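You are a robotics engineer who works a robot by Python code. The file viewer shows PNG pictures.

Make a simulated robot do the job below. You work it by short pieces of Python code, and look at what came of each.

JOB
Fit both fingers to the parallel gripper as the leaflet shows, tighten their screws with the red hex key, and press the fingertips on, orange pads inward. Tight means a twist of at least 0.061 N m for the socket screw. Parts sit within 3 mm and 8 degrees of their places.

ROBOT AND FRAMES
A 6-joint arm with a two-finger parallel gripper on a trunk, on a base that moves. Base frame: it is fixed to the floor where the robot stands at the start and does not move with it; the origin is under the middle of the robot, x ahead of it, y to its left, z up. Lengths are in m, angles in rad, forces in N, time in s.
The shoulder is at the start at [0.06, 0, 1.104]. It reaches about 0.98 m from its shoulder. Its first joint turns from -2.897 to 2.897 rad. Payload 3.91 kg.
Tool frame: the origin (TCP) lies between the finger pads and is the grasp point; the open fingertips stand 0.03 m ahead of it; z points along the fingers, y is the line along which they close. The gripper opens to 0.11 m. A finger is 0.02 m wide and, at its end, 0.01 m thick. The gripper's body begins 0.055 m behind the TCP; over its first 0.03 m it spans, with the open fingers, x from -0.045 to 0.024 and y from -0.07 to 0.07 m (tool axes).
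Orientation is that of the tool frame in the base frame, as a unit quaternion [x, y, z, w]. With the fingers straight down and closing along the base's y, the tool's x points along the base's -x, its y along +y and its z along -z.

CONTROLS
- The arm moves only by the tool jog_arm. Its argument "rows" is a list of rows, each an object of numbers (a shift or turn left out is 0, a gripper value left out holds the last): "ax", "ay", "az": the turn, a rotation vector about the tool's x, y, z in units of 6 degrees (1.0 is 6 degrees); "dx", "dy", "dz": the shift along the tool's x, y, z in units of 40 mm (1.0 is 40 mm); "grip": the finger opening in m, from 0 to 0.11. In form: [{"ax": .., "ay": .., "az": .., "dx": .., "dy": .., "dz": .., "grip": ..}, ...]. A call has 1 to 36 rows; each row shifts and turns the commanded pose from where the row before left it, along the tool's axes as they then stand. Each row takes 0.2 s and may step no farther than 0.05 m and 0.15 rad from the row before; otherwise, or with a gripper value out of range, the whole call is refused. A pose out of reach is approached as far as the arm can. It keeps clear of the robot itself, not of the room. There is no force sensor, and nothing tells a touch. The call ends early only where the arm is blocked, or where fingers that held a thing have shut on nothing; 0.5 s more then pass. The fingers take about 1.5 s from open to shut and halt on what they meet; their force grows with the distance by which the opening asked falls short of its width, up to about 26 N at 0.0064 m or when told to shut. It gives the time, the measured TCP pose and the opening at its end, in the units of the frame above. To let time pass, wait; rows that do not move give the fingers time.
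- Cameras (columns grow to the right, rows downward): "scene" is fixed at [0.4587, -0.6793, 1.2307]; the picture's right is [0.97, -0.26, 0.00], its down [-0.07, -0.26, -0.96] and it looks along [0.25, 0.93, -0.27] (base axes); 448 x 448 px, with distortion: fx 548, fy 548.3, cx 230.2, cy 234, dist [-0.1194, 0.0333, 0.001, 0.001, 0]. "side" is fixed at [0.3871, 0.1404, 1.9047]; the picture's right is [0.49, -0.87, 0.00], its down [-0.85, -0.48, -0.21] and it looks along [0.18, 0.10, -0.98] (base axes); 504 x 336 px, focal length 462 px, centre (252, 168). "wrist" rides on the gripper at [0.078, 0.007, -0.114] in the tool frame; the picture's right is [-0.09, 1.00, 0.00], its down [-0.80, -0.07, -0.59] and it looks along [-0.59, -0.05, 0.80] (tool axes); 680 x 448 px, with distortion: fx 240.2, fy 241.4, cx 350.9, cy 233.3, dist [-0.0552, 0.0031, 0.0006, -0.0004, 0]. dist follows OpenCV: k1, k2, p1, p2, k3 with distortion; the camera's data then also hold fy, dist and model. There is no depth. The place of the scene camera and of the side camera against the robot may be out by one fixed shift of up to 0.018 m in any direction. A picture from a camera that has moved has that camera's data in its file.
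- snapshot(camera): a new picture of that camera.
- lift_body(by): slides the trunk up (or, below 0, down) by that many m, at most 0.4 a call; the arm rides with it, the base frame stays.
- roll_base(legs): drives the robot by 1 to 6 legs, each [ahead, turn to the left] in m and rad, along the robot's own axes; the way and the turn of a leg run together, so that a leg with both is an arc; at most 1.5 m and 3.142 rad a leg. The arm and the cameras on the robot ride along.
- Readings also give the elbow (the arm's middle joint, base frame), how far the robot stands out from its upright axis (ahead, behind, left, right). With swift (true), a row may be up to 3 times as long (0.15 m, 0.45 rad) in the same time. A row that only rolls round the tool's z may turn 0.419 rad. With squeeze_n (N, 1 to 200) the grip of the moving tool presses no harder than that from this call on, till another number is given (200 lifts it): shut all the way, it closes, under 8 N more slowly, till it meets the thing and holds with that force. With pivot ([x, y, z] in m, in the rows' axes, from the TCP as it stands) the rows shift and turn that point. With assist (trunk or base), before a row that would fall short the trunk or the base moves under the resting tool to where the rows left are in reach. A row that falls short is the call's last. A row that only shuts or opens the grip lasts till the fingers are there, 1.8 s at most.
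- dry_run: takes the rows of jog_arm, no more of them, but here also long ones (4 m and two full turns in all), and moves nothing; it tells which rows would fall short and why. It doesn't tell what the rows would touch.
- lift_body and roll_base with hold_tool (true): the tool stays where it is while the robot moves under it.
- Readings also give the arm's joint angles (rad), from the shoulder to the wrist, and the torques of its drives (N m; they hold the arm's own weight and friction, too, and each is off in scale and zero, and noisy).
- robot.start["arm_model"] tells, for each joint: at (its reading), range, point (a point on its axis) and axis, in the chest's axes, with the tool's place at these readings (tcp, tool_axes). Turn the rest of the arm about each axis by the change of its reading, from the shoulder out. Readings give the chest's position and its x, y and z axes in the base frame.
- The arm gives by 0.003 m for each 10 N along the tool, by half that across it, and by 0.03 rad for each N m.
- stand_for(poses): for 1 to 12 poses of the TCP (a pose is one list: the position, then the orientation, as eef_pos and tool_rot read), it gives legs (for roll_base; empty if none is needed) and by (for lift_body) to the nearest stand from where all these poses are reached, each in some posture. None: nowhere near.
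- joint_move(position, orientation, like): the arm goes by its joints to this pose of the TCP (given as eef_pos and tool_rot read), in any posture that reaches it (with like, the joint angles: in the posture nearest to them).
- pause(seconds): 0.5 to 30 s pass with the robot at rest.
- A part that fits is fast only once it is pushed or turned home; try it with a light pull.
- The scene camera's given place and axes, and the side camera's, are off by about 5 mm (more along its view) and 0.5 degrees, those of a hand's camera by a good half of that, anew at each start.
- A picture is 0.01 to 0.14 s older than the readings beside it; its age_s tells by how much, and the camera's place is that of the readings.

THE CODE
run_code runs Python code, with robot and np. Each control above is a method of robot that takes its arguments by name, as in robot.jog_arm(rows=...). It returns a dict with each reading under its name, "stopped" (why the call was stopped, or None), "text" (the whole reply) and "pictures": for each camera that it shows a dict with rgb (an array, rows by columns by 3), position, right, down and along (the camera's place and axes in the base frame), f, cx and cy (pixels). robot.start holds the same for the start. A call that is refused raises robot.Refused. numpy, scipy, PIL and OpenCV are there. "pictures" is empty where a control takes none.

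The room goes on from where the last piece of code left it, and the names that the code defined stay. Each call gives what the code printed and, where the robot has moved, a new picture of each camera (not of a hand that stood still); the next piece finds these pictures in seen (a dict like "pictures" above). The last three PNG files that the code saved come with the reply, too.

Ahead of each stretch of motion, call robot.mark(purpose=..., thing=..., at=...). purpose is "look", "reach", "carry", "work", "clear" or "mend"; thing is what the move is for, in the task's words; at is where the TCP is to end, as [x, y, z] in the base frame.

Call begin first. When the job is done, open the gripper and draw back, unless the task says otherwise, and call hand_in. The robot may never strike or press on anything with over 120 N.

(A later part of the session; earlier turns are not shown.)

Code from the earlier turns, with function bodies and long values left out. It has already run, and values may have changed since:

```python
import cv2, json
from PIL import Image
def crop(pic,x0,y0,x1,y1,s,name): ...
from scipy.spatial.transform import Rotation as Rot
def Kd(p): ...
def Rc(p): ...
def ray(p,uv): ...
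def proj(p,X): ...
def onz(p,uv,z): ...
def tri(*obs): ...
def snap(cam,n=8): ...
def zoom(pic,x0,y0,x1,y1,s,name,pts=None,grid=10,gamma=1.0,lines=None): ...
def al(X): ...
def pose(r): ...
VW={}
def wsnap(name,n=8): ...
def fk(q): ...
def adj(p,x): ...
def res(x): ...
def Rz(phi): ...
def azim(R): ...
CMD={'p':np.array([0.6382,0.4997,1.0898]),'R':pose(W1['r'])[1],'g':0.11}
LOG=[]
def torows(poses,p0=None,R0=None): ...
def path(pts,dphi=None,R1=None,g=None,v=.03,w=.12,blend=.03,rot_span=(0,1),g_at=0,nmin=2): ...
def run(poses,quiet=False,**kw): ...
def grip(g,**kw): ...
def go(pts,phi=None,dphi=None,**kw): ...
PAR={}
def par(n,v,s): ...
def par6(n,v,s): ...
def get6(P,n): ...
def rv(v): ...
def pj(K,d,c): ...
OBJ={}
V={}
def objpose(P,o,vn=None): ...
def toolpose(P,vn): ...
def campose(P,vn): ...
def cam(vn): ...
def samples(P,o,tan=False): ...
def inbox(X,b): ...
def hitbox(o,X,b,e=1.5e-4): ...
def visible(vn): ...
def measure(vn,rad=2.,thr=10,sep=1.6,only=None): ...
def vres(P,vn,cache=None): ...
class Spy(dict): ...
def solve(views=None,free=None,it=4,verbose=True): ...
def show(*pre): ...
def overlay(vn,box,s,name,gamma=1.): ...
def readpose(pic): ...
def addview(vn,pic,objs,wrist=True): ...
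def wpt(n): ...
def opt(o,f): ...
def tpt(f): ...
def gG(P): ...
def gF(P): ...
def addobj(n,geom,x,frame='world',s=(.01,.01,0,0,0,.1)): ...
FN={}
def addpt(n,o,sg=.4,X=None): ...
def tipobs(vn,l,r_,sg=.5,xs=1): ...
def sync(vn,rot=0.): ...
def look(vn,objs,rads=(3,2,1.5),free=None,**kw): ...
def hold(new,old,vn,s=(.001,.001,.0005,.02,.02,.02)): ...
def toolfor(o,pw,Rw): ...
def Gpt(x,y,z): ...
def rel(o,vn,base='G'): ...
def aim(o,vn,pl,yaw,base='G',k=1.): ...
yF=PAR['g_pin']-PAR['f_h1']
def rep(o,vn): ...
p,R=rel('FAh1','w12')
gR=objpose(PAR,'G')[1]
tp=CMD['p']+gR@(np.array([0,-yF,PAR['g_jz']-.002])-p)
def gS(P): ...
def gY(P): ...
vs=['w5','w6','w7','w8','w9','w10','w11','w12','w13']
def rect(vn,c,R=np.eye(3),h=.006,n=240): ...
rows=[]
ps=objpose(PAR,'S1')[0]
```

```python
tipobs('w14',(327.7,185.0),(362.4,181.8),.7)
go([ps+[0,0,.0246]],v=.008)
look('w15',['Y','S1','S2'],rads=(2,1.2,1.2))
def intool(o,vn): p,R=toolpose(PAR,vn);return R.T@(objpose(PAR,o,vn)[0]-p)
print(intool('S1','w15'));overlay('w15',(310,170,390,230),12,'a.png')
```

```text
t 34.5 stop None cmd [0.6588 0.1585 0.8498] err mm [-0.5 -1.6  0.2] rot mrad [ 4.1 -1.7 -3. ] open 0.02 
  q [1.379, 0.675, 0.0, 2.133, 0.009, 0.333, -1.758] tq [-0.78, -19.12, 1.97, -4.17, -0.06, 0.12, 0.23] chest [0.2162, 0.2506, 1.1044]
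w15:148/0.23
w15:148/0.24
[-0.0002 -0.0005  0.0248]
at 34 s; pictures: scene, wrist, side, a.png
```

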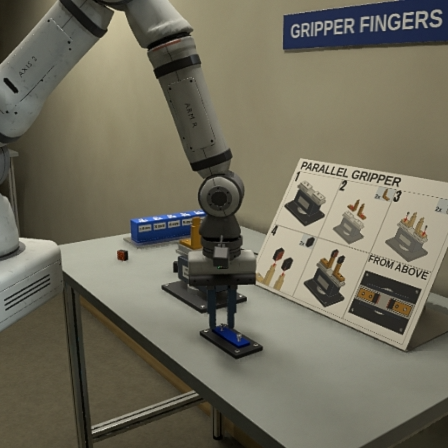

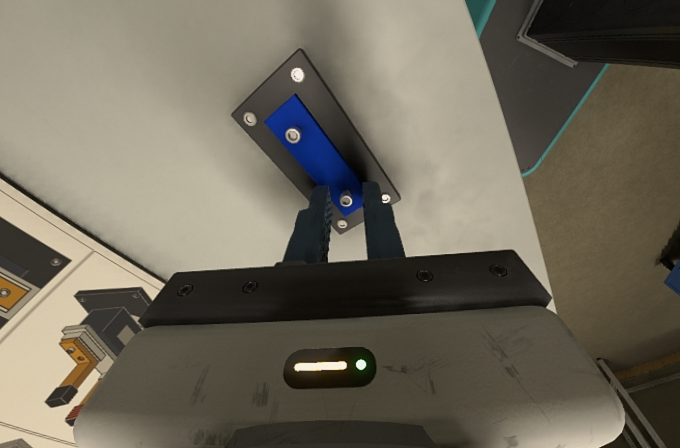

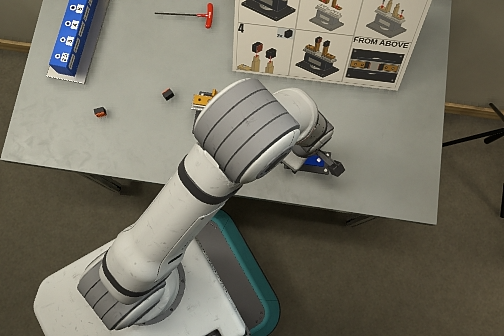

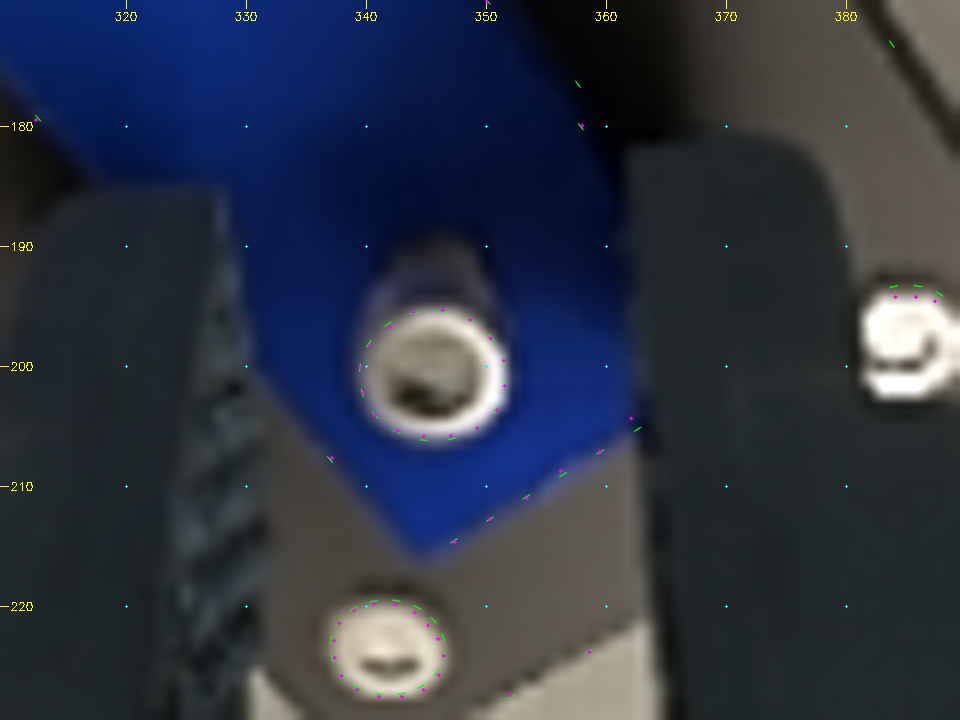

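```python
grip(0.,squeeze_n=18)
look('w16',['Y','S2'],rads=(2,1.2));zoom(VW['w16'],320,175,370,220,14,'a.png')
robot.mark(purpose="carry",thing="screw",at=(Gpt(0,.06,.103)+[0,0,.035]).tolist())
go([CMD['p']+[0,0,.03]],v=.01)
look('w17',['Y','S2'],rads=(3,2,1.2));zoom(VW['w17'],320,160,370,220,14,'b.png')
Sx=snap('scene');zoom(Sx,200,285,245,340,16,'c.png')
```

```text
t 35.4 stop None cmd [0.6588 0.1585 0.8498] err mm [-0.5 -1.7  0.1] rot mrad [ 4.1 -1.7 -3. ] open 0.007 
  q [1.379, 0.675, 0.0, 2.133, 0.009, 0.333, -1.758] tq [-0.8, -18.33, 1.74, -4.68, 0.02, 0.18, 0.22] chest [0.216, 0.2506, 1.1044]
w16:129/0.29
t 37.1 stop None cmd [0.6588 0.1585 0.8798] err mm [0.3 0.5 2.4] rot mrad [ 4.1 -1.7 -3. ] open 0.0069 
  q [1.375, 0.602, 0.0, 2.14, 0.007, 0.401, -1.754] tq [-0.94, -18.15, 1.63, -5.4, 0.0, 0.29, 0.24] chest [0.216, 0.2506, 1.1044]
w17:119/0.20
at 37 s; pictures: scene, wrist, side, a.png, b.png, c.png
```

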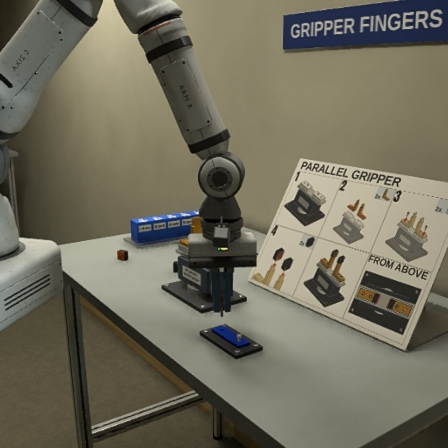

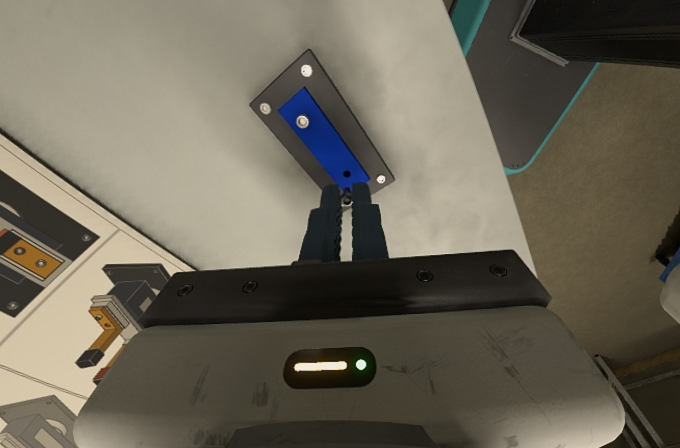

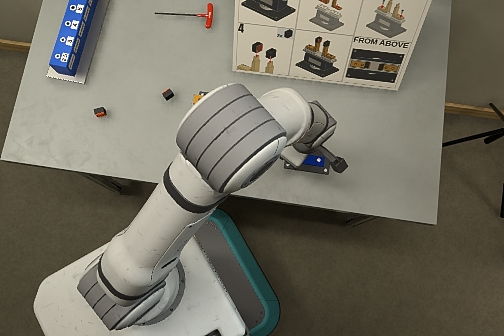

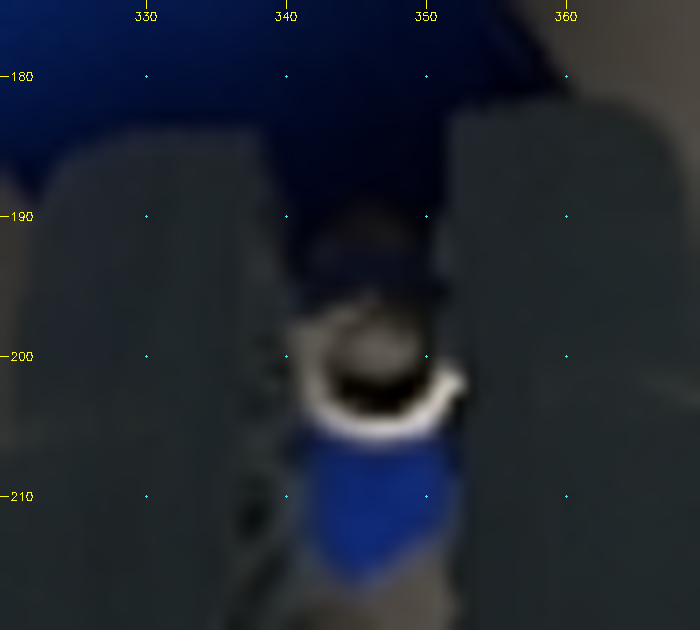

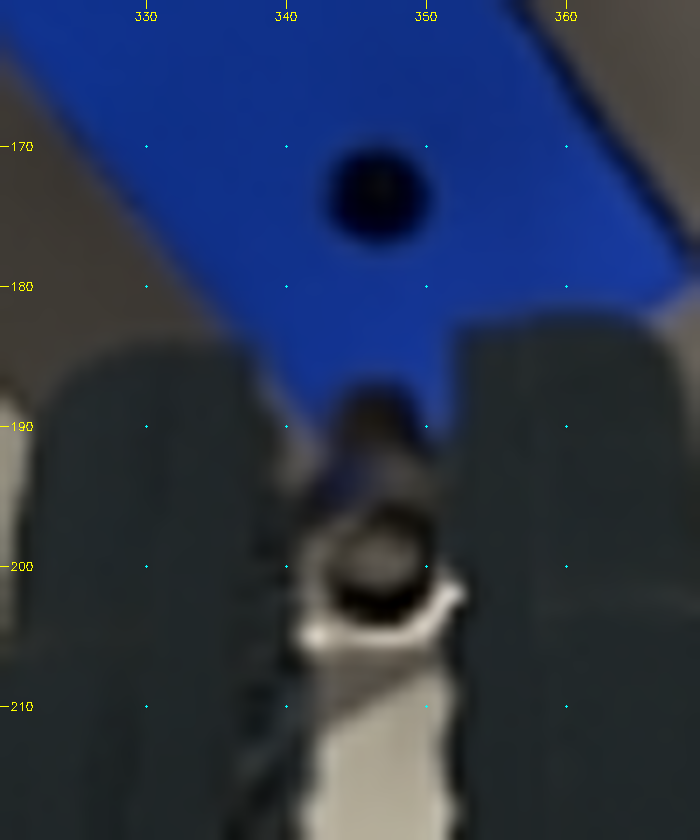

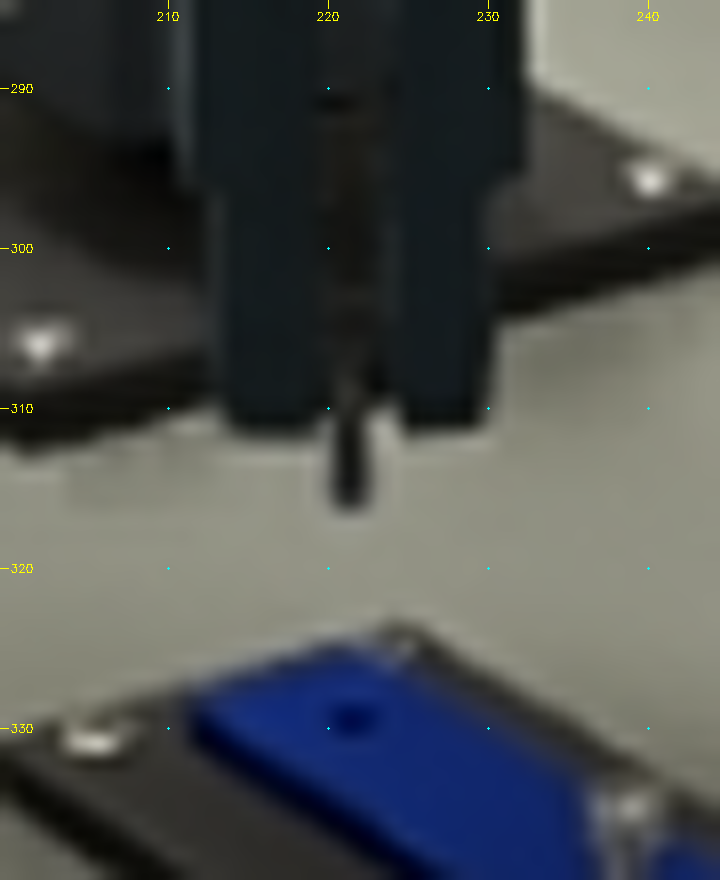

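```python
def pv(vn,X): cp,cR=campose(PAR,vn);return pj(*V[vn]['Kd'],(np.array(X,float).reshape(-1,3)-cp)@cR)
p,R=toolpose(PAR,'w17')
for z in(.025,.03,.038,.04,.042): print(z,pv('S',p+R@[0,0,z]),pv('w17',p+R@[0,0,z]),pv('w17',p+R@[.0023,0,z]))
print(pv('S',p+R@[.01,.008,.03]))
CMD['p']=CMD['p']+.4*(p-CMD['p'])
hL=Gpt(0,.0601,PAR['g_jz']+.0075)
robot.mark(purpose="carry",thing="screw",at=(hL+[0,0,.033]).tolist())
front=Gpt(-.045,0,.0)
go([np.r_[CMD['p'][:2],.99],np.r_[front[:2],1.025],np.r_[hL[:2],1.02],hL+[0,0,.052]],phi=350,blend=.05,rot_span=(.15,.9),w=.145,v=.035)
look('w18',['G','Y','FL','FR','S2'],free=['FR.'],rads=(4,3,2,1.5));show('FR.','w18.')
def tipG(vn,t): p,R=toolpose(PAR,vn);gp,gR=objpose(PAR,'G');return gR.T@(p+R@np.array(t)-gp)
print(tipG('w18',[0,0,.04]));overlay('w18',(250,100,480,260),5,'a.png')
```

```text
0.025 [[221.3872 307.4975]] [[346.3636 200.4363]] [[346.0053 197.2575]]
0.03 [[221.3964 310.1672]] [[346.4486 196.7521]] [[346.1003 193.625 ]]
0.038 [[221.4113 314.4201]] [[346.5761 191.2361]] [[346.2427 188.1899]]
0.04 [[221.415  315.4798]] [[346.6064 189.9247]] [[346.2766 186.8984]]
0.042 [[221.4188 316.538 ]] [[346.6362 188.6387]] [[346.3098 185.6321]]
[[217.2081 312.6968]]
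t 40.8 stop None cmd [0.646  0.4157 0.9561] err mm [ 1.1 -2.5 -0.7] rot mrad [-2.   0.2  2.3] open 0.0069 
  q [0.766, 0.403, 0.0, 2.194, -0.002, 0.548, -2.693] tq [-0.53, -15.36, 2.03, -5.79, 0.09, 0.05, 0.19] chest [0.2161, 0.2507, 1.1044]
w18:566/0.21
FR.x=0.13(0.08) FR.y=-23.13(0.08) FR.z=95.67(0.17) FR.a=0.00(0.00) FR.b=0.00(0.00) FR.c=-1564.70(1.55)
w18.x=-0.04(0.05) w18.y=0.45(0.04) w18.z=0.07(0.10) w18.a=-1.32(0.29) w18.b=0.65(0.48) w18.c=0.23(0.24)
[-0.0003  0.0588  0.1143]
at 41 s; pictures: scene, wrist, side, a.png
```

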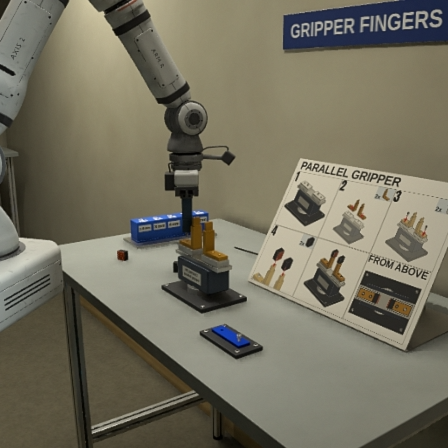

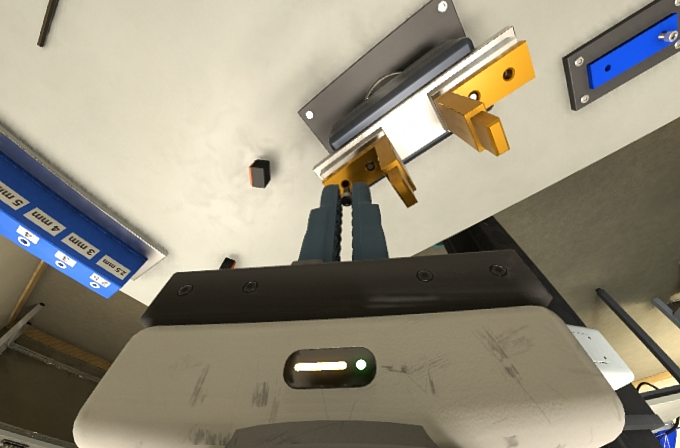

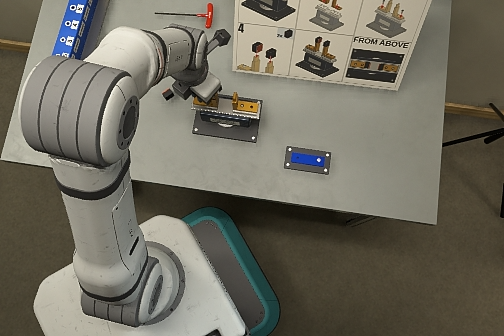

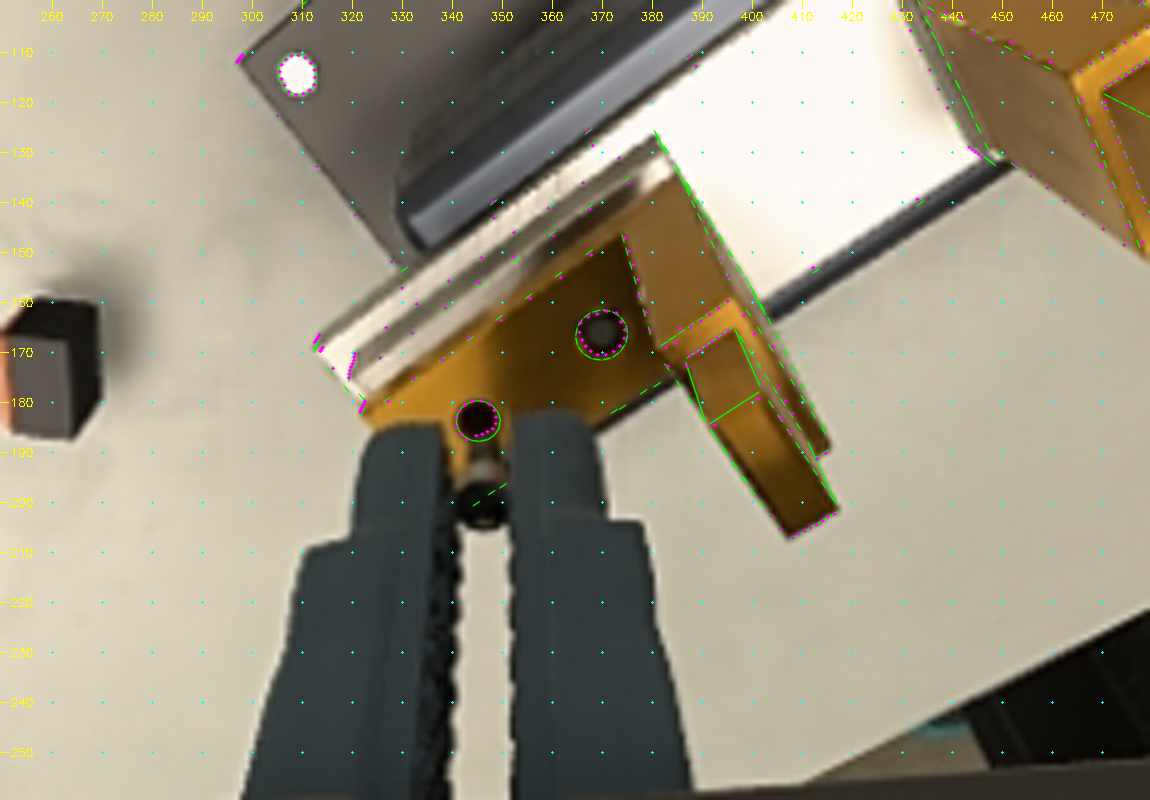

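```python
solve(it=2,verbose=False);show('m.','G.','FL.','FR.')
gR=objpose(PAR,'G')[1];TS=[0,0,.041]
def holeG(o): p,R=rel(o,None);return p+R@[PAR['f_h1']+PAR['f_hd'],0,PAR['f_ft']]
print(holeG('FL'),holeG('FR'),tipG('w18',TS))
go([CMD['p']+gR@(np.array([0,.0601,.105])-tipG('w18',TS))],v=.006)
ALL=['G','Y','FL','FR']
look('w19',ALL);print(tipG('w19',TS)*1e3);zoom(VW['w19'],320,165,375,215,14,'a.png',gamma=.6)
```

```text
m.x=-4.65(0.16) m.y=2.50(0.12) m.z=1.76(0.31) m.a=-3.73(0.36) m.b=0.25(0.48) m.c=1.32(0.64)
G.x=667.49(0.15) G.y=359.51(0.15) G.z=0.00(0.00) G.a=0.00(0.00) G.b=0.00(0.00) G.c=365.20(0.64)
FL.x=0.06(0.04) FL.y=22.83(0.05) FL.z=95.56(0.13) FL.a=0.00(0.00) FL.b=0.00(0.00) FL.c=1581.02(1.13)
FR.x=0.09(0.09) FR.y=-23.14(0.09) FR.z=95.78(0.19) FR.a=0.00(0.00) FR.b=0.00(0.00) FR.c=-1564.50(1.67)
[-0.0003  0.0601  0.1026] [ 0.0003 -0.0604  0.1029] [-0.0003  0.0586  0.1135]
t 41.5 stop None cmd [0.6457 0.4172 0.9476] err mm [ 1.8 -0.7  0.8] rot mrad [-2.   0.2  0.3] open 0.0069 
  q [0.759, 0.421, 0.0, 2.194, -0.002, 0.527, -2.686] tq [-0.72, -16.42, 1.74, -6.1, 0.08, 0.15, 0.2] chest [0.2162, 0.2507, 1.1044]
w19:544/0.21
[  1.1273  60.8716 105.6684]
at 41 s; pictures: scene, wrist, side, a.png
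```

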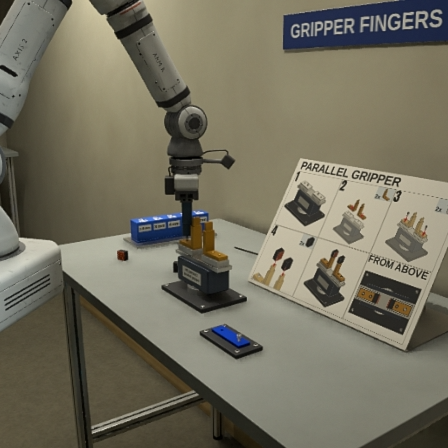

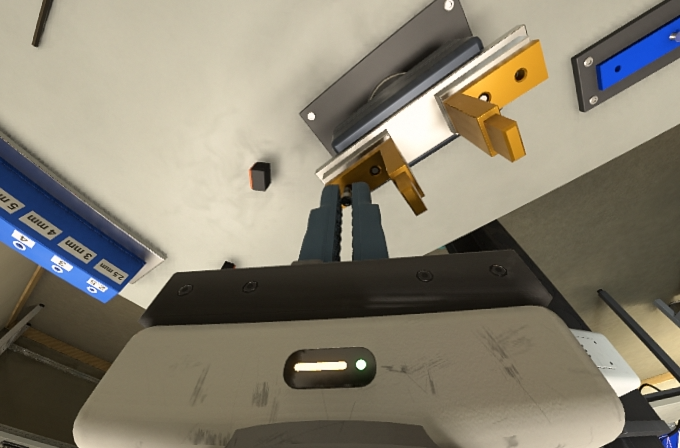

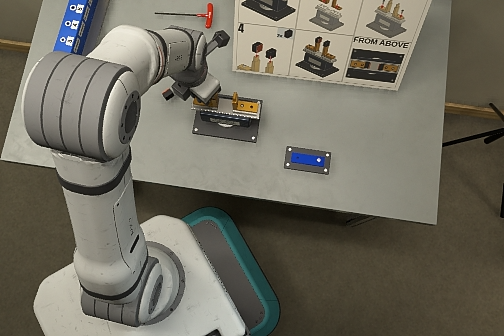

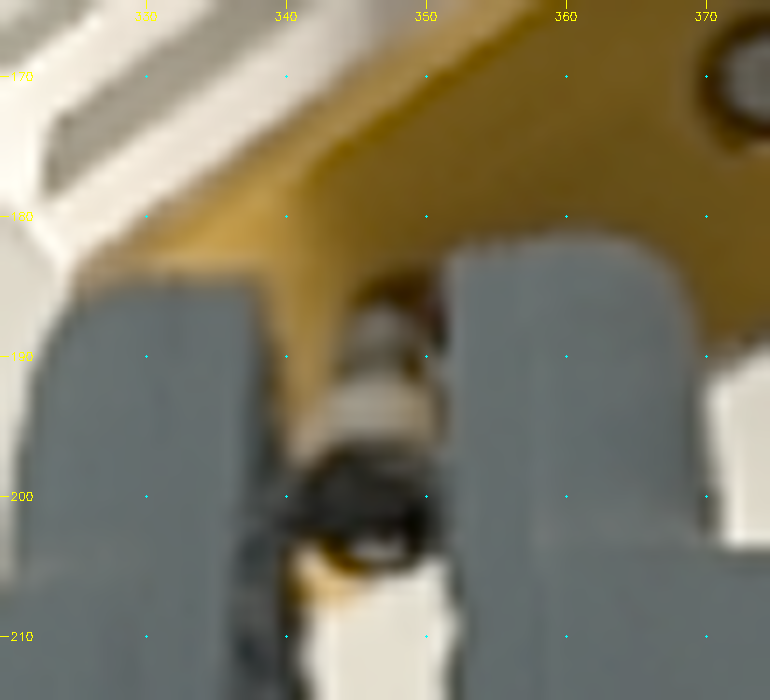

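```python
def analyse(i0=1):
    t2v={v['pic']['r']['time']:vn for vn,v in V.items() if v['wrist']}
    for i in range(i0,len(LOG)):
        a,b=t2v.get(LOG[i-1][2]['time']),t2v.get(LOG[i][2]['time'])
        if a and b:
            pa,pb=toolpose(PAR,a)[0],toolpose(PAR,b)[0]
            print(a,b,'dcmd',((LOG[i][0]-LOG[i-1][0])*1e3).round(1),'act-cmd old',((pa-LOG[i-1][0])*1e3).round(1),'new',((pb-LOG[i][0])*1e3).round(1),'noise old',((np.array(LOG[i-1][2]['eef_pos'])-pa)*1e3).round(1),'new',((np.array(LOG[i][2]['eef_pos'])-pb)*1e3).round(1),'rot',(Rot.from_matrix(toolpose(PAR,b)[1]@LOG[i][1].T).as_rotvec()*1e3).round(1))
analyse()
```

```text
w2 w3 dcmd [ -0.4   2.9 -76.8] act-cmd old [-1.   1.7 -1. ] new [ 1.4 -1.3  0.7] noise old [-0.  -0.5 -0.2] new [ 0.4  0.3 -0.7] rot [ 1.5  3.1 -0.2]
w3 w4 dcmd [0.2 0.  0.9] act-cmd old [ 1.4 -1.3  0.7] new [ 0.4 -0.7 -0.4] noise old [ 0.4  0.3 -0.7] new [ 1.3 -1.2 -0.6] rot [1.1 2.6 0.1]
w4 w5 dcmd [ -53.9 -200.1  109.7] act-cmd old [ 0.4 -0.7 -0.4] new [-1.6  1.2 -0. ] noise old [ 1.3 -1.2 -0.6] new [-0.8 -0.5  0.1] rot [-3.8 -3.6  0.4]
w5 w6 dcmd [ 1.2 -1.8 -7.1] act-cmd old [-1.6  1.2 -0. ] new [-1.5  1.4  0.2] noise old [-0.8 -0.5  0.1] new [ 0.4 -0.5 -0.6] rot [-2.5 -4.9 -5.4]
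w6 w7 dcmd [-0.1 -0.2 -9.2] act-cmd old [-1.5  1.4  0.2] new [-1.5  1.1  2.1] noise old [ 0.4 -0.5 -0.6] new [-0.1  0.7  1.1] rot [-0.2 -3.6  0.1]
w8 w9 dcmd [  1.    0.4 -58.1] act-cmd old [-2.2  0.1  1.9] new [ 0.8 -0.7 -2.4] noise old [ 0.6  0.5 -0.2] new [-0.5  0.1  0. ] rot [ 0.6 -0.1 -0.9]
w9 w10 dcmd [-1.  1.  0.] act-cmd old [ 0.8 -0.7 -2.4] new [ 0.7 -0.  -2.5] noise old [-0.5  0.1  0. ] new [ 0.4 -0.5 -1. ] rot [ 0.1 -0.7 -0.6]
w10 w11 dcmd [-31.8 344.  107.1] act-cmd old [ 0.7 -0.  -2.5] new [1.3 1.5 0.4] noise old [ 0.4 -0.5 -1. ] new [ 0.4 -0.3  0.1] rot [-1.4  2.4 -3.7]
w11 w12 dcmd [-1.3 -1.5 -7.4] act-cmd old [1.3 1.5 0.4] new [0.6 1.  1.1] noise old [ 0.4 -0.3  0.1] new [ 1.1 -0.9 -0.5] rot [0.6 0.6 1.9]
w12 w13 dcmd [ 0.3  0.3 -9.6] act-cmd old [0.6 1.  1.1] new [1.  0.7 3.2] noise old [ 1.1 -0.9 -0.5] new [ 1.4 -0.1 -0.5] rot [ 0.1 -2.1  0.9]
w14 w15 dcmd [  0.    0.  -17.4] act-cmd old [ 0.7 -0.7 -1.3] new [-0.7 -0.5  0.4] noise old [-0.  -0.2 -0.4] new [ 0.2 -1.1 -0.2] rot [ 2.5 -1.2 -3.7]
w15 w16 dcmd [0. 0. 0.] act-cmd old [-0.7 -0.5  0.4] new [-0.7 -0.5  0.3] noise old [ 0.2 -1.1 -0.2] new [ 0.2 -1.1 -0.3] rot [ 2.4 -1.5 -3.3]
w16 w17 dcmd [ 0.  0. 30.] act-cmd old [-0.7 -0.5  0.3] new [-0.2  0.3  1.6] noise old [ 0.2 -1.1 -0.3] new [0.5 0.3 0.8] rot [ 3.3 -1.  -3.8]
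w17 w18 dcmd [-12.8 257.2  76.3] act-cmd old [-0.2  0.3  1.6] new [ 0.4 -1.4 -0.7] noise old [0.5 0.3 0.8] new [ 0.7 -1.1 -0. ] rot [-3.1  1.7  1.4]
w18 w19 dcmd [-0.3  1.5 -8.5] act-cmd old [ 0.4 -1.4 -0.7] new [ 1.1 -0.3 -0. ] noise old [ 0.7 -1.1 -0. ] new [ 0.7 -0.4  0.8] rot [-2.4  0.6  0.9]
at 41 s; pictures: none, as the robot has not moved
```

```python
go([CMD['p']+gR@(np.array([-.0001,.0601,.1037])-tipG('w19',TS))],v=.006)
look('w20',ALL);print(tipG('w20',TS)*1e3)
e=np.array([-.0001,.0601,.0995])-tipG('w20',TS)
if np.hypot(*e[:2])<.0007:
    go([CMD['p']+gR@e],v=.003)
    look('w21',ALL);print(tipG('w21',TS)*1e3);zoom(VW['w21'],320,165,375,215,14,'a.png',gamma=.6)
```

```text
t 42.0 stop None cmd [0.6449 0.416  0.9457] err mm [ 2.4 -0.2  0.3] rot mrad [-2.   0.2  0.3] open 0.0069 
  q [0.761, 0.421, 0.0, 2.199, -0.002, 0.522, -2.686] tq [-0.66, -15.94, 1.95, -5.9, 0.05, 0.08, 0.21] chest [0.2161, 0.2507, 1.1043]
w20:537/0.20
[ -0.56    60.9459 104.4142]
at 42 s; pictures: scene, wrist, side
```

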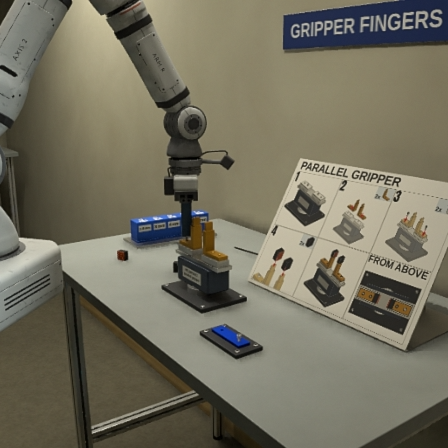

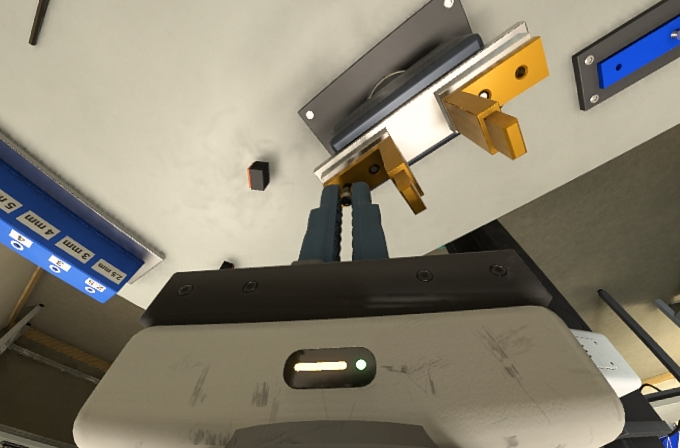

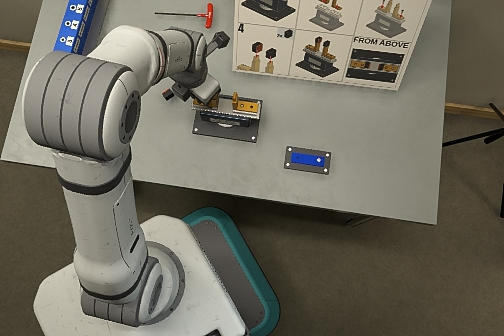

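```python
e=np.array([-.0002,.0601,.1034])-tipG('w20',TS);q=CMD['p']+gR@e
run([(q,CMD['R'],None),(q-[0,0,.0005],CMD['R'],None),(q-[0,0,.002],CMD['R'],None),(q-[0,0,.003],CMD['R'],None)])
look('w21',ALL);print(tipG('w21',TS)*1e3);zoom(VW['w21'],320,165,375,215,14,'a.png',gamma=.6)
```

```text
t 43.0 stop None cmd [0.6455 0.4154 0.9416] err mm [ 0.1 -1.   1.3] rot mrad [-2.   0.2  0.3] open 0.0069 
  q [0.763, 0.429, 0.0, 2.201, -0.002, 0.511, -2.688] tq [-0.66, -15.57, 1.79, -5.63, -0.03, 0.08, 0.22] chest [0.2161, 0.2507, 1.1043]
w21:547/0.21
[ -1.139   60.0162 100.7796]
at 43 s; pictures: scene, wrist, side, a.png
```

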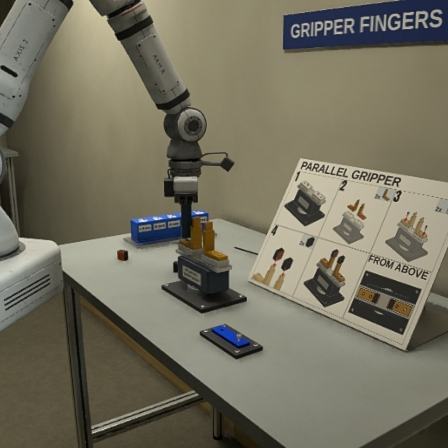

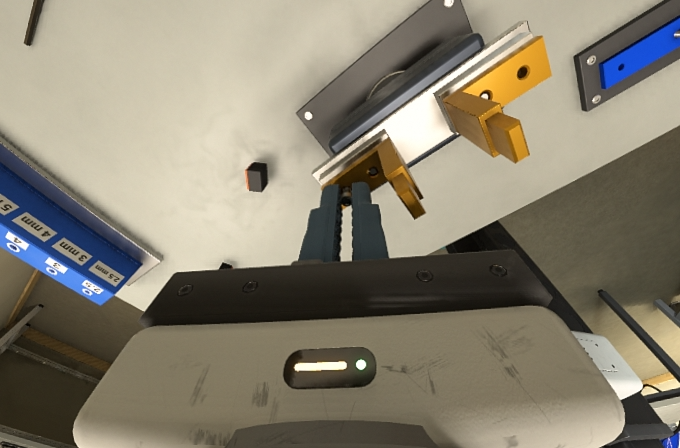

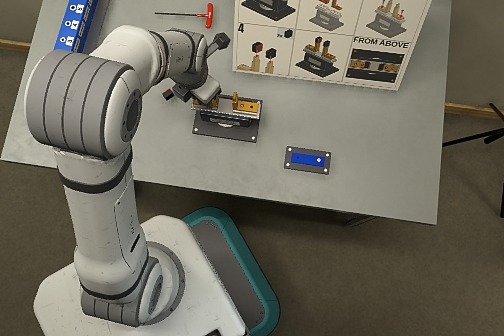

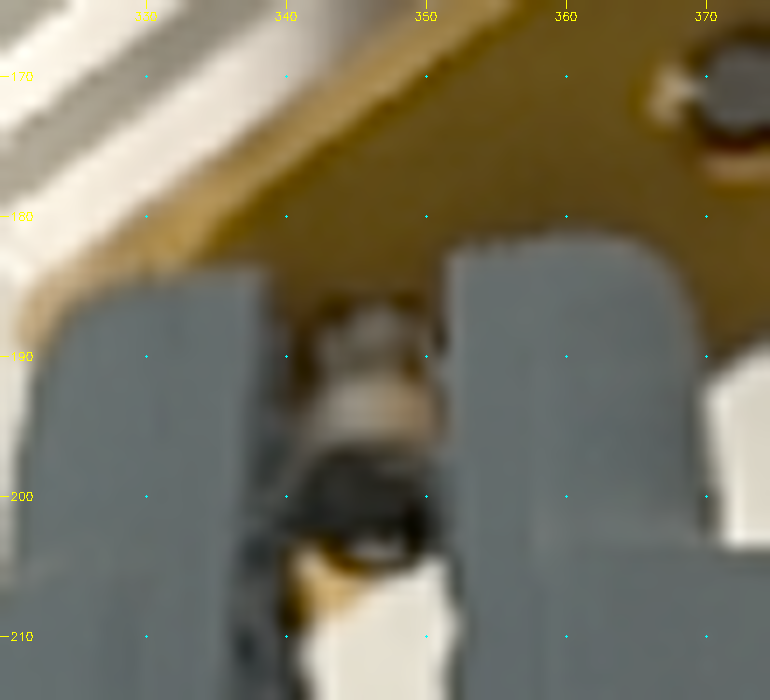

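```python
e=np.array([-.0001,.0601,.0950])-tipG('w21',TS);q=CMD['p']+gR@e
run([(q+[0,0,d],CMD['R'],None) for d in(.005,.003,.001,0)])
addobj('FLb',gF,get6(PAR,'FL'),frame='G',s=(.001,.001,.0003,0,0,.03))
look('w22',['G','Y','FR','FLb'],free=['FLb.']);print(tipG('w22',TS)*1e3);show('FLb.');zoom(VW['w22'],320,165,375,215,14,'a.png',gamma=.6)
```

```text
t 44.1 stop None cmd [0.6464 0.4158 0.9359] err mm [ 0.6 -0.8  2.2] rot mrad [-2.3 -3.8  0.3] open 0.0069 
  q [0.761, 0.44, 0.0, 2.201, -0.007, 0.497, -2.683] tq [-1.34, -12.43, 1.76, -3.8, 0.25, 0.26, 0.19] chest [0.2159, 0.2504, 1.1045]
w22:544/0.21
[ 0.2095 59.8523 96.1152]
FLb.x=0.19(0.10) FLb.y=23.02(0.05) FLb.z=95.65(0.18) FLb.a=0.00(0.00) FLb.b=0.00(0.00) FLb.c=1588.01(2.55)
at 44 s; pictures: scene, wrist, side, a.png
```

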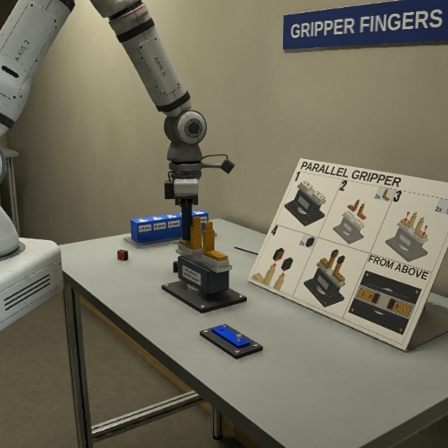

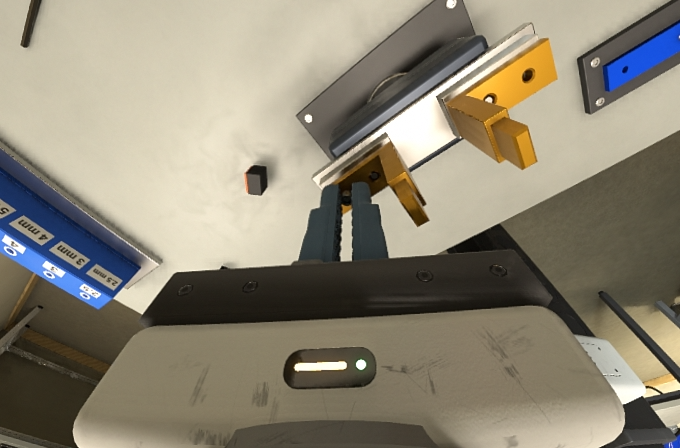

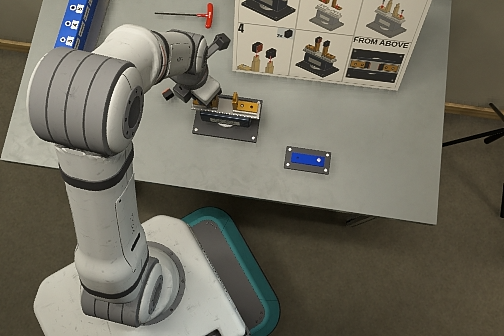

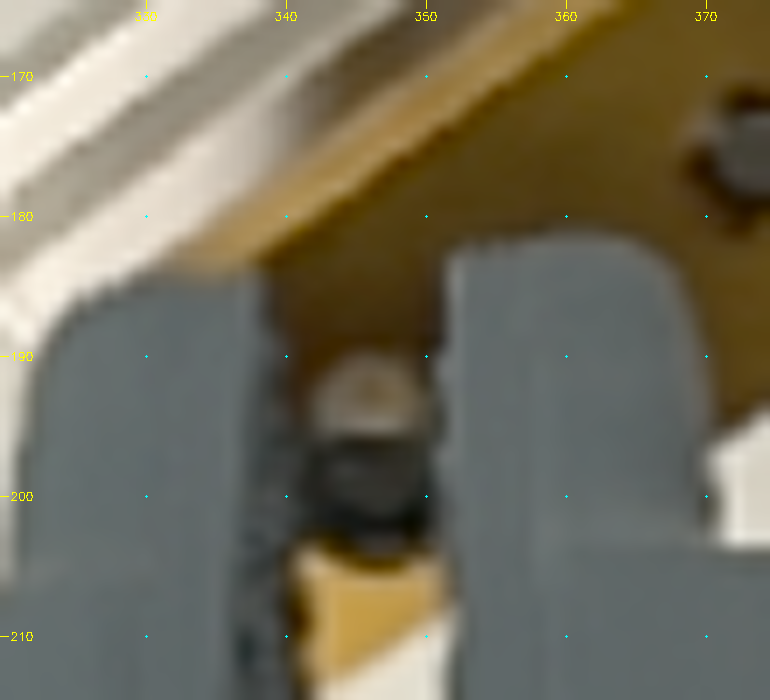

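```python
def roll(deg,w=.3,**kw):
    n=1
    while True:
        k=np.arange(n)+.5;vel=np.minimum(1,np.minimum(k,n-k)/1.5);u=np.cumsum(vel)/vel.sum()
        if np.max(np.diff(np.r_[0,u]))*abs(np.radians(deg))<=w: break
        n+=1
    return run([(CMD['p'].copy(),CMD['R']@rv([0,0,np.radians(deg)*t]),None) for t in u],**kw)
_tr=torows
def torows(poses,p0=None,R0=None): return [({k:v for k,v in r.items() if k=='grip' or abs(v)>1e-7} or {'dx':0.}) for r in _tr(poses,p0,R0)]
robot.mark(purpose="work",thing="screw",at=CMD['p'].tolist())
roll(150,w=.25)
look('w23',['G','Y','FR','FLb'],free=['FLb.']);print(tipG('w23',TS)*1e3);show('FLb.');zoom(VW['w23'],320,165,375,215,14,'a.png',gamma=.6)
```

```text
t 46.9 stop None cmd [0.6464 0.4158 0.9359] err mm [ 0.2 -0.8  1.8] rot mrad [-3.9 -0.7 -1.3] open 0.0069 
  q [0.761, 0.442, 0.0, 2.199, -0.007, 0.501, -0.063] tq [-2.01, -14.42, 1.97, -6.22, 0.34, -0.11, 0.13] chest [0.2159, 0.2504, 1.1044]
w23:594/0.19
[-0.0788 60.1487 95.9792]
FLb.x=0.35(0.13) FLb.y=23.11(0.09) FLb.z=95.46(0.18) FLb.a=0.00(0.00) FLb.b=0.00(0.00) FLb.c=1580.48(2.65)
at 47 s; pictures: scene, wrist, side, a.png
```

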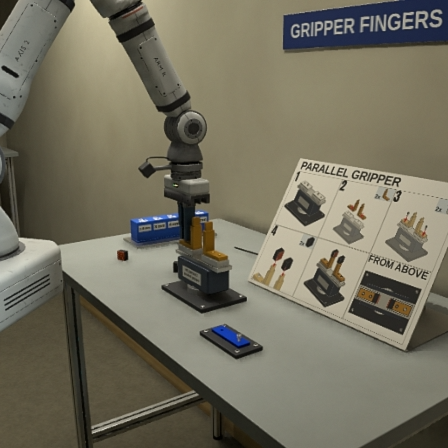

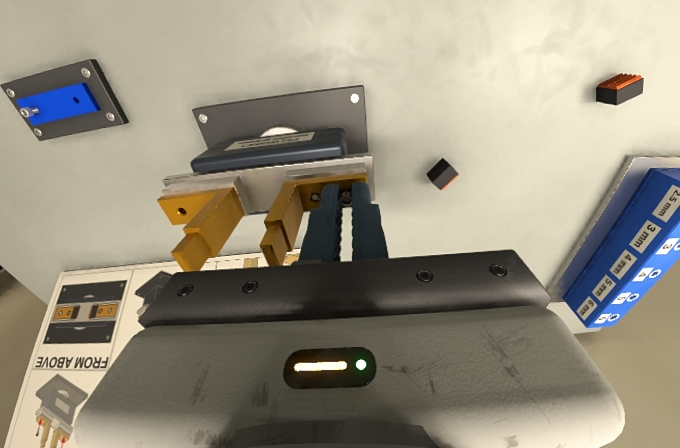

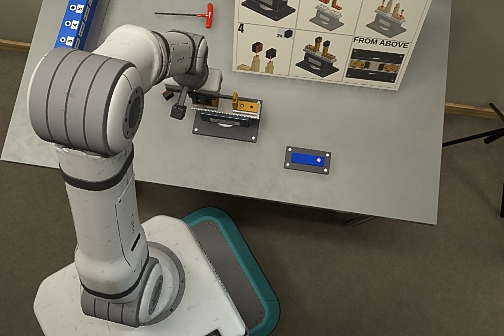

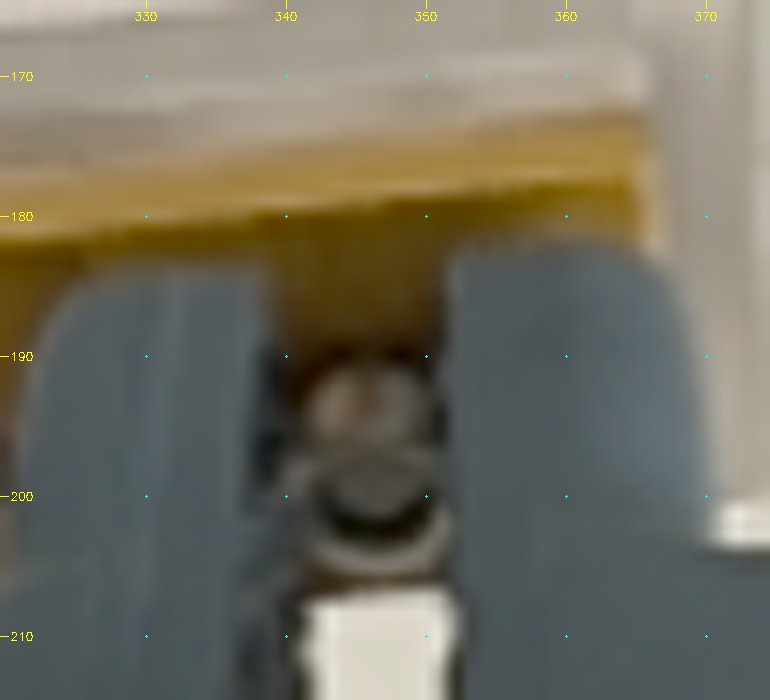

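```python
run([(CMD['p']-[0,0,.0004],CMD['R']@rv([0,0,np.radians(6)]),None)]+[(CMD['p']-[0,0,.0004],CMD['R']@rv([0,0,np.radians(a)]),None) for a in(20,38,56,74,92,110,128,146,160,166)])
look('w24',['G','Y','FR','FLb']);print(tipG('w24',TS)*1e3);zoom(VW['w24'],320,165,375,215,14,'a.png',gamma=.6)
go([CMD['p']+[0,0,.0026]],v=.002)
look('w25',['G','Y','FR','FLb']);print(tipG('w25',TS)*1e3);zoom(VW['w25'],320,165,375,215,14,'b.png',gamma=.6)
```

```text
t 49.4 stop None cmd [0.6464 0.4158 0.9355] err mm [ 1.3 -0.   1.5] rot mrad [-2.5  1.3 -3. ] open 0.0065 
  q [0.763, 0.445, 0.0, 2.197, -0.003, 0.503, 2.833] tq [-1.12, -14.72, 1.79, -5.18, 0.07, 0.07, 0.22] chest [0.2159, 0.2506, 1.1044]
w24:465/0.26
[ 0.2049 59.9114 94.8889]
t 49.9 stop None cmd [0.6464 0.4158 0.9381] err mm [ 1.3  0.1 -1.1] rot mrad [-2.5  1.3 -0.5] open 0.0065 
  q [0.763, 0.443, 0.0, 2.197, -0.003, 0.504, 2.831] tq [-0.78, -18.71, 1.86, -6.85, 0.13, 0.31, 0.21] chest [0.2163, 0.2508, 1.1042]
w25:469/0.29
[ 0.1027 59.8765 94.8364]
at 50 s; pictures: scene, wrist, side, a.png, b.png
```

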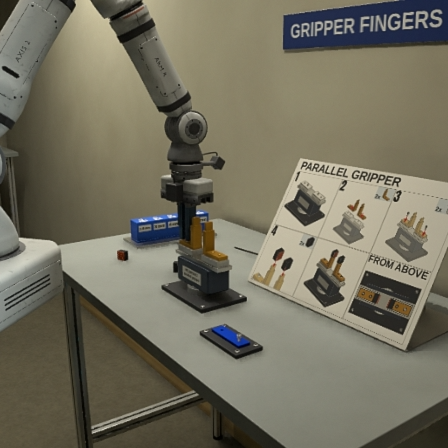

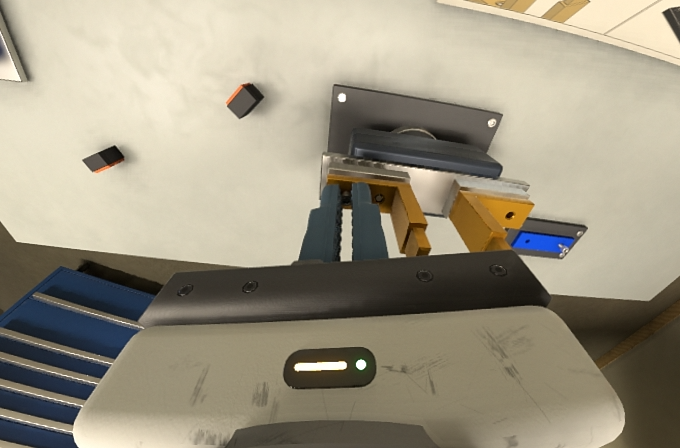

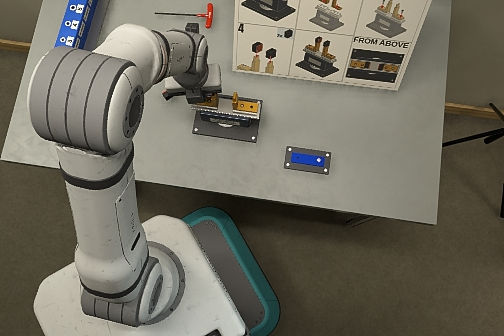

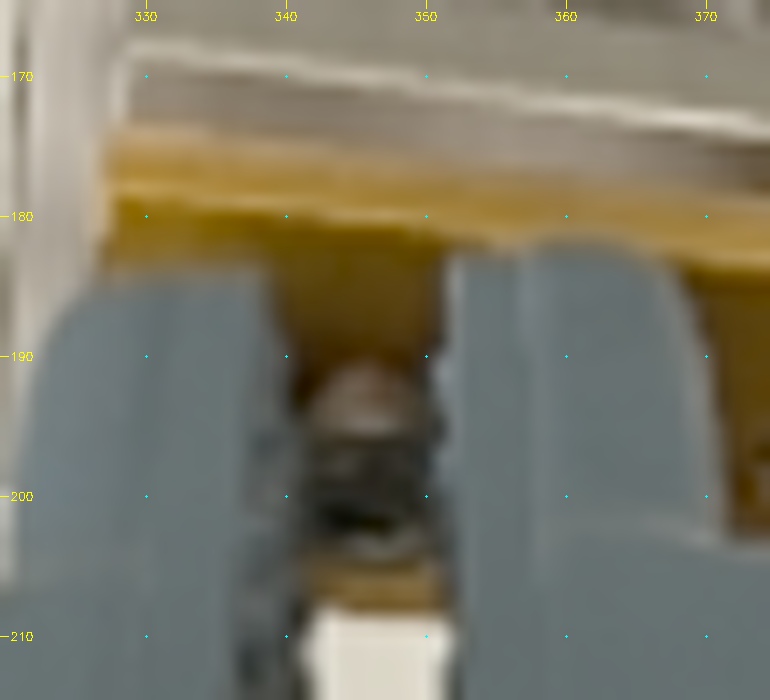

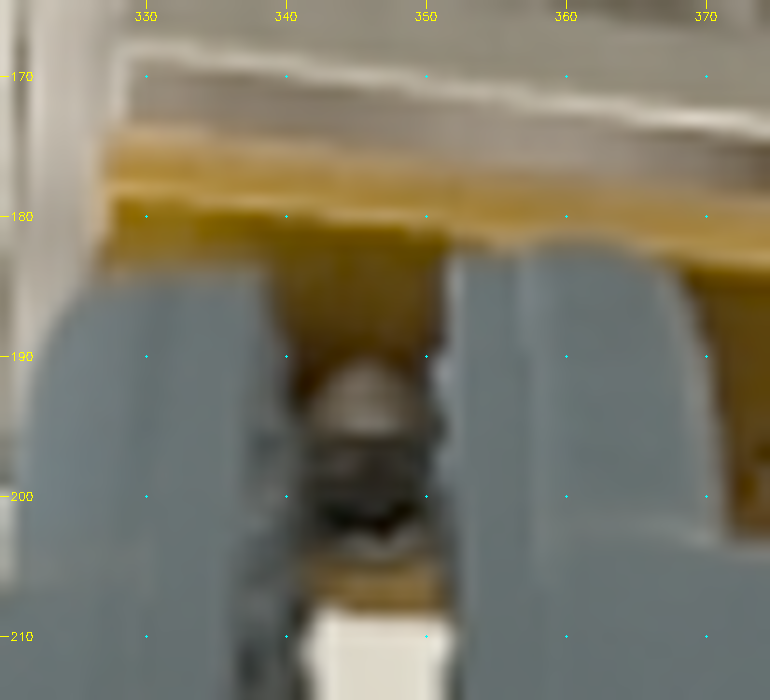

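```python
HEX={'L':azim(toolpose(PAR,'w25')[1])%60};print(HEX)
robot.mark(purpose="clear",thing="screw",at=(CMD['p']+[0,0,.08]).tolist())
run([(CMD['p']-[0,0,.001],CMD['R'],None),(CMD['p']-[0,0,.001],CMD['R'],.02)],quiet=True)
look('w26',['G','Y','FR','FLb']);zoom(VW['w26'],320,175,375,225,14,'b.png',gamma=.7)
CMD['p']=CMD['p']+[.0005,-.0005,0]
ps=objpose(PAR,'S2')[0]
robot.mark(purpose="reach",thing="screw",at=(ps+[0,0,.0246]).tolist())
go([np.r_[CMD['p'][:2],1.03],np.r_[ps[:2],1.0],ps+[0,0,.040]],phi=201,dphi=167,blend=.035,rot_span=(.06,.95),w=.145,v=.035)
look('w27',['G','Y','FR','S2'],rads=(4,3,2,1.2));sync('w27');print(intool('S2','w27'))
```

```text
{'L': np.float64(33.796025467767244)}
w26:434/0.25
t 56.0 stop None cmd [0.6766 0.1117 0.865 ] err mm [-1.4 -0.7 -0. ] rot mrad [ 1.6  2.3 -2.3] open 0.0199 
  q [1.457, 0.681, 0.0, 2.03, -0.002, 0.435, -0.78] tq [-0.99, -19.03, 1.92, -5.19, -0.01, 0.12, 0.29] chest [0.2161, 0.2505, 1.1044]
w27:219/0.23
sync mm [-0.64 -0.22  0.59] mrad [ 0.4  3.9 -2.8]
[-0.0008 -0.0001  0.0406]
at 56 s; pictures: scene, wrist, side, b.png
```

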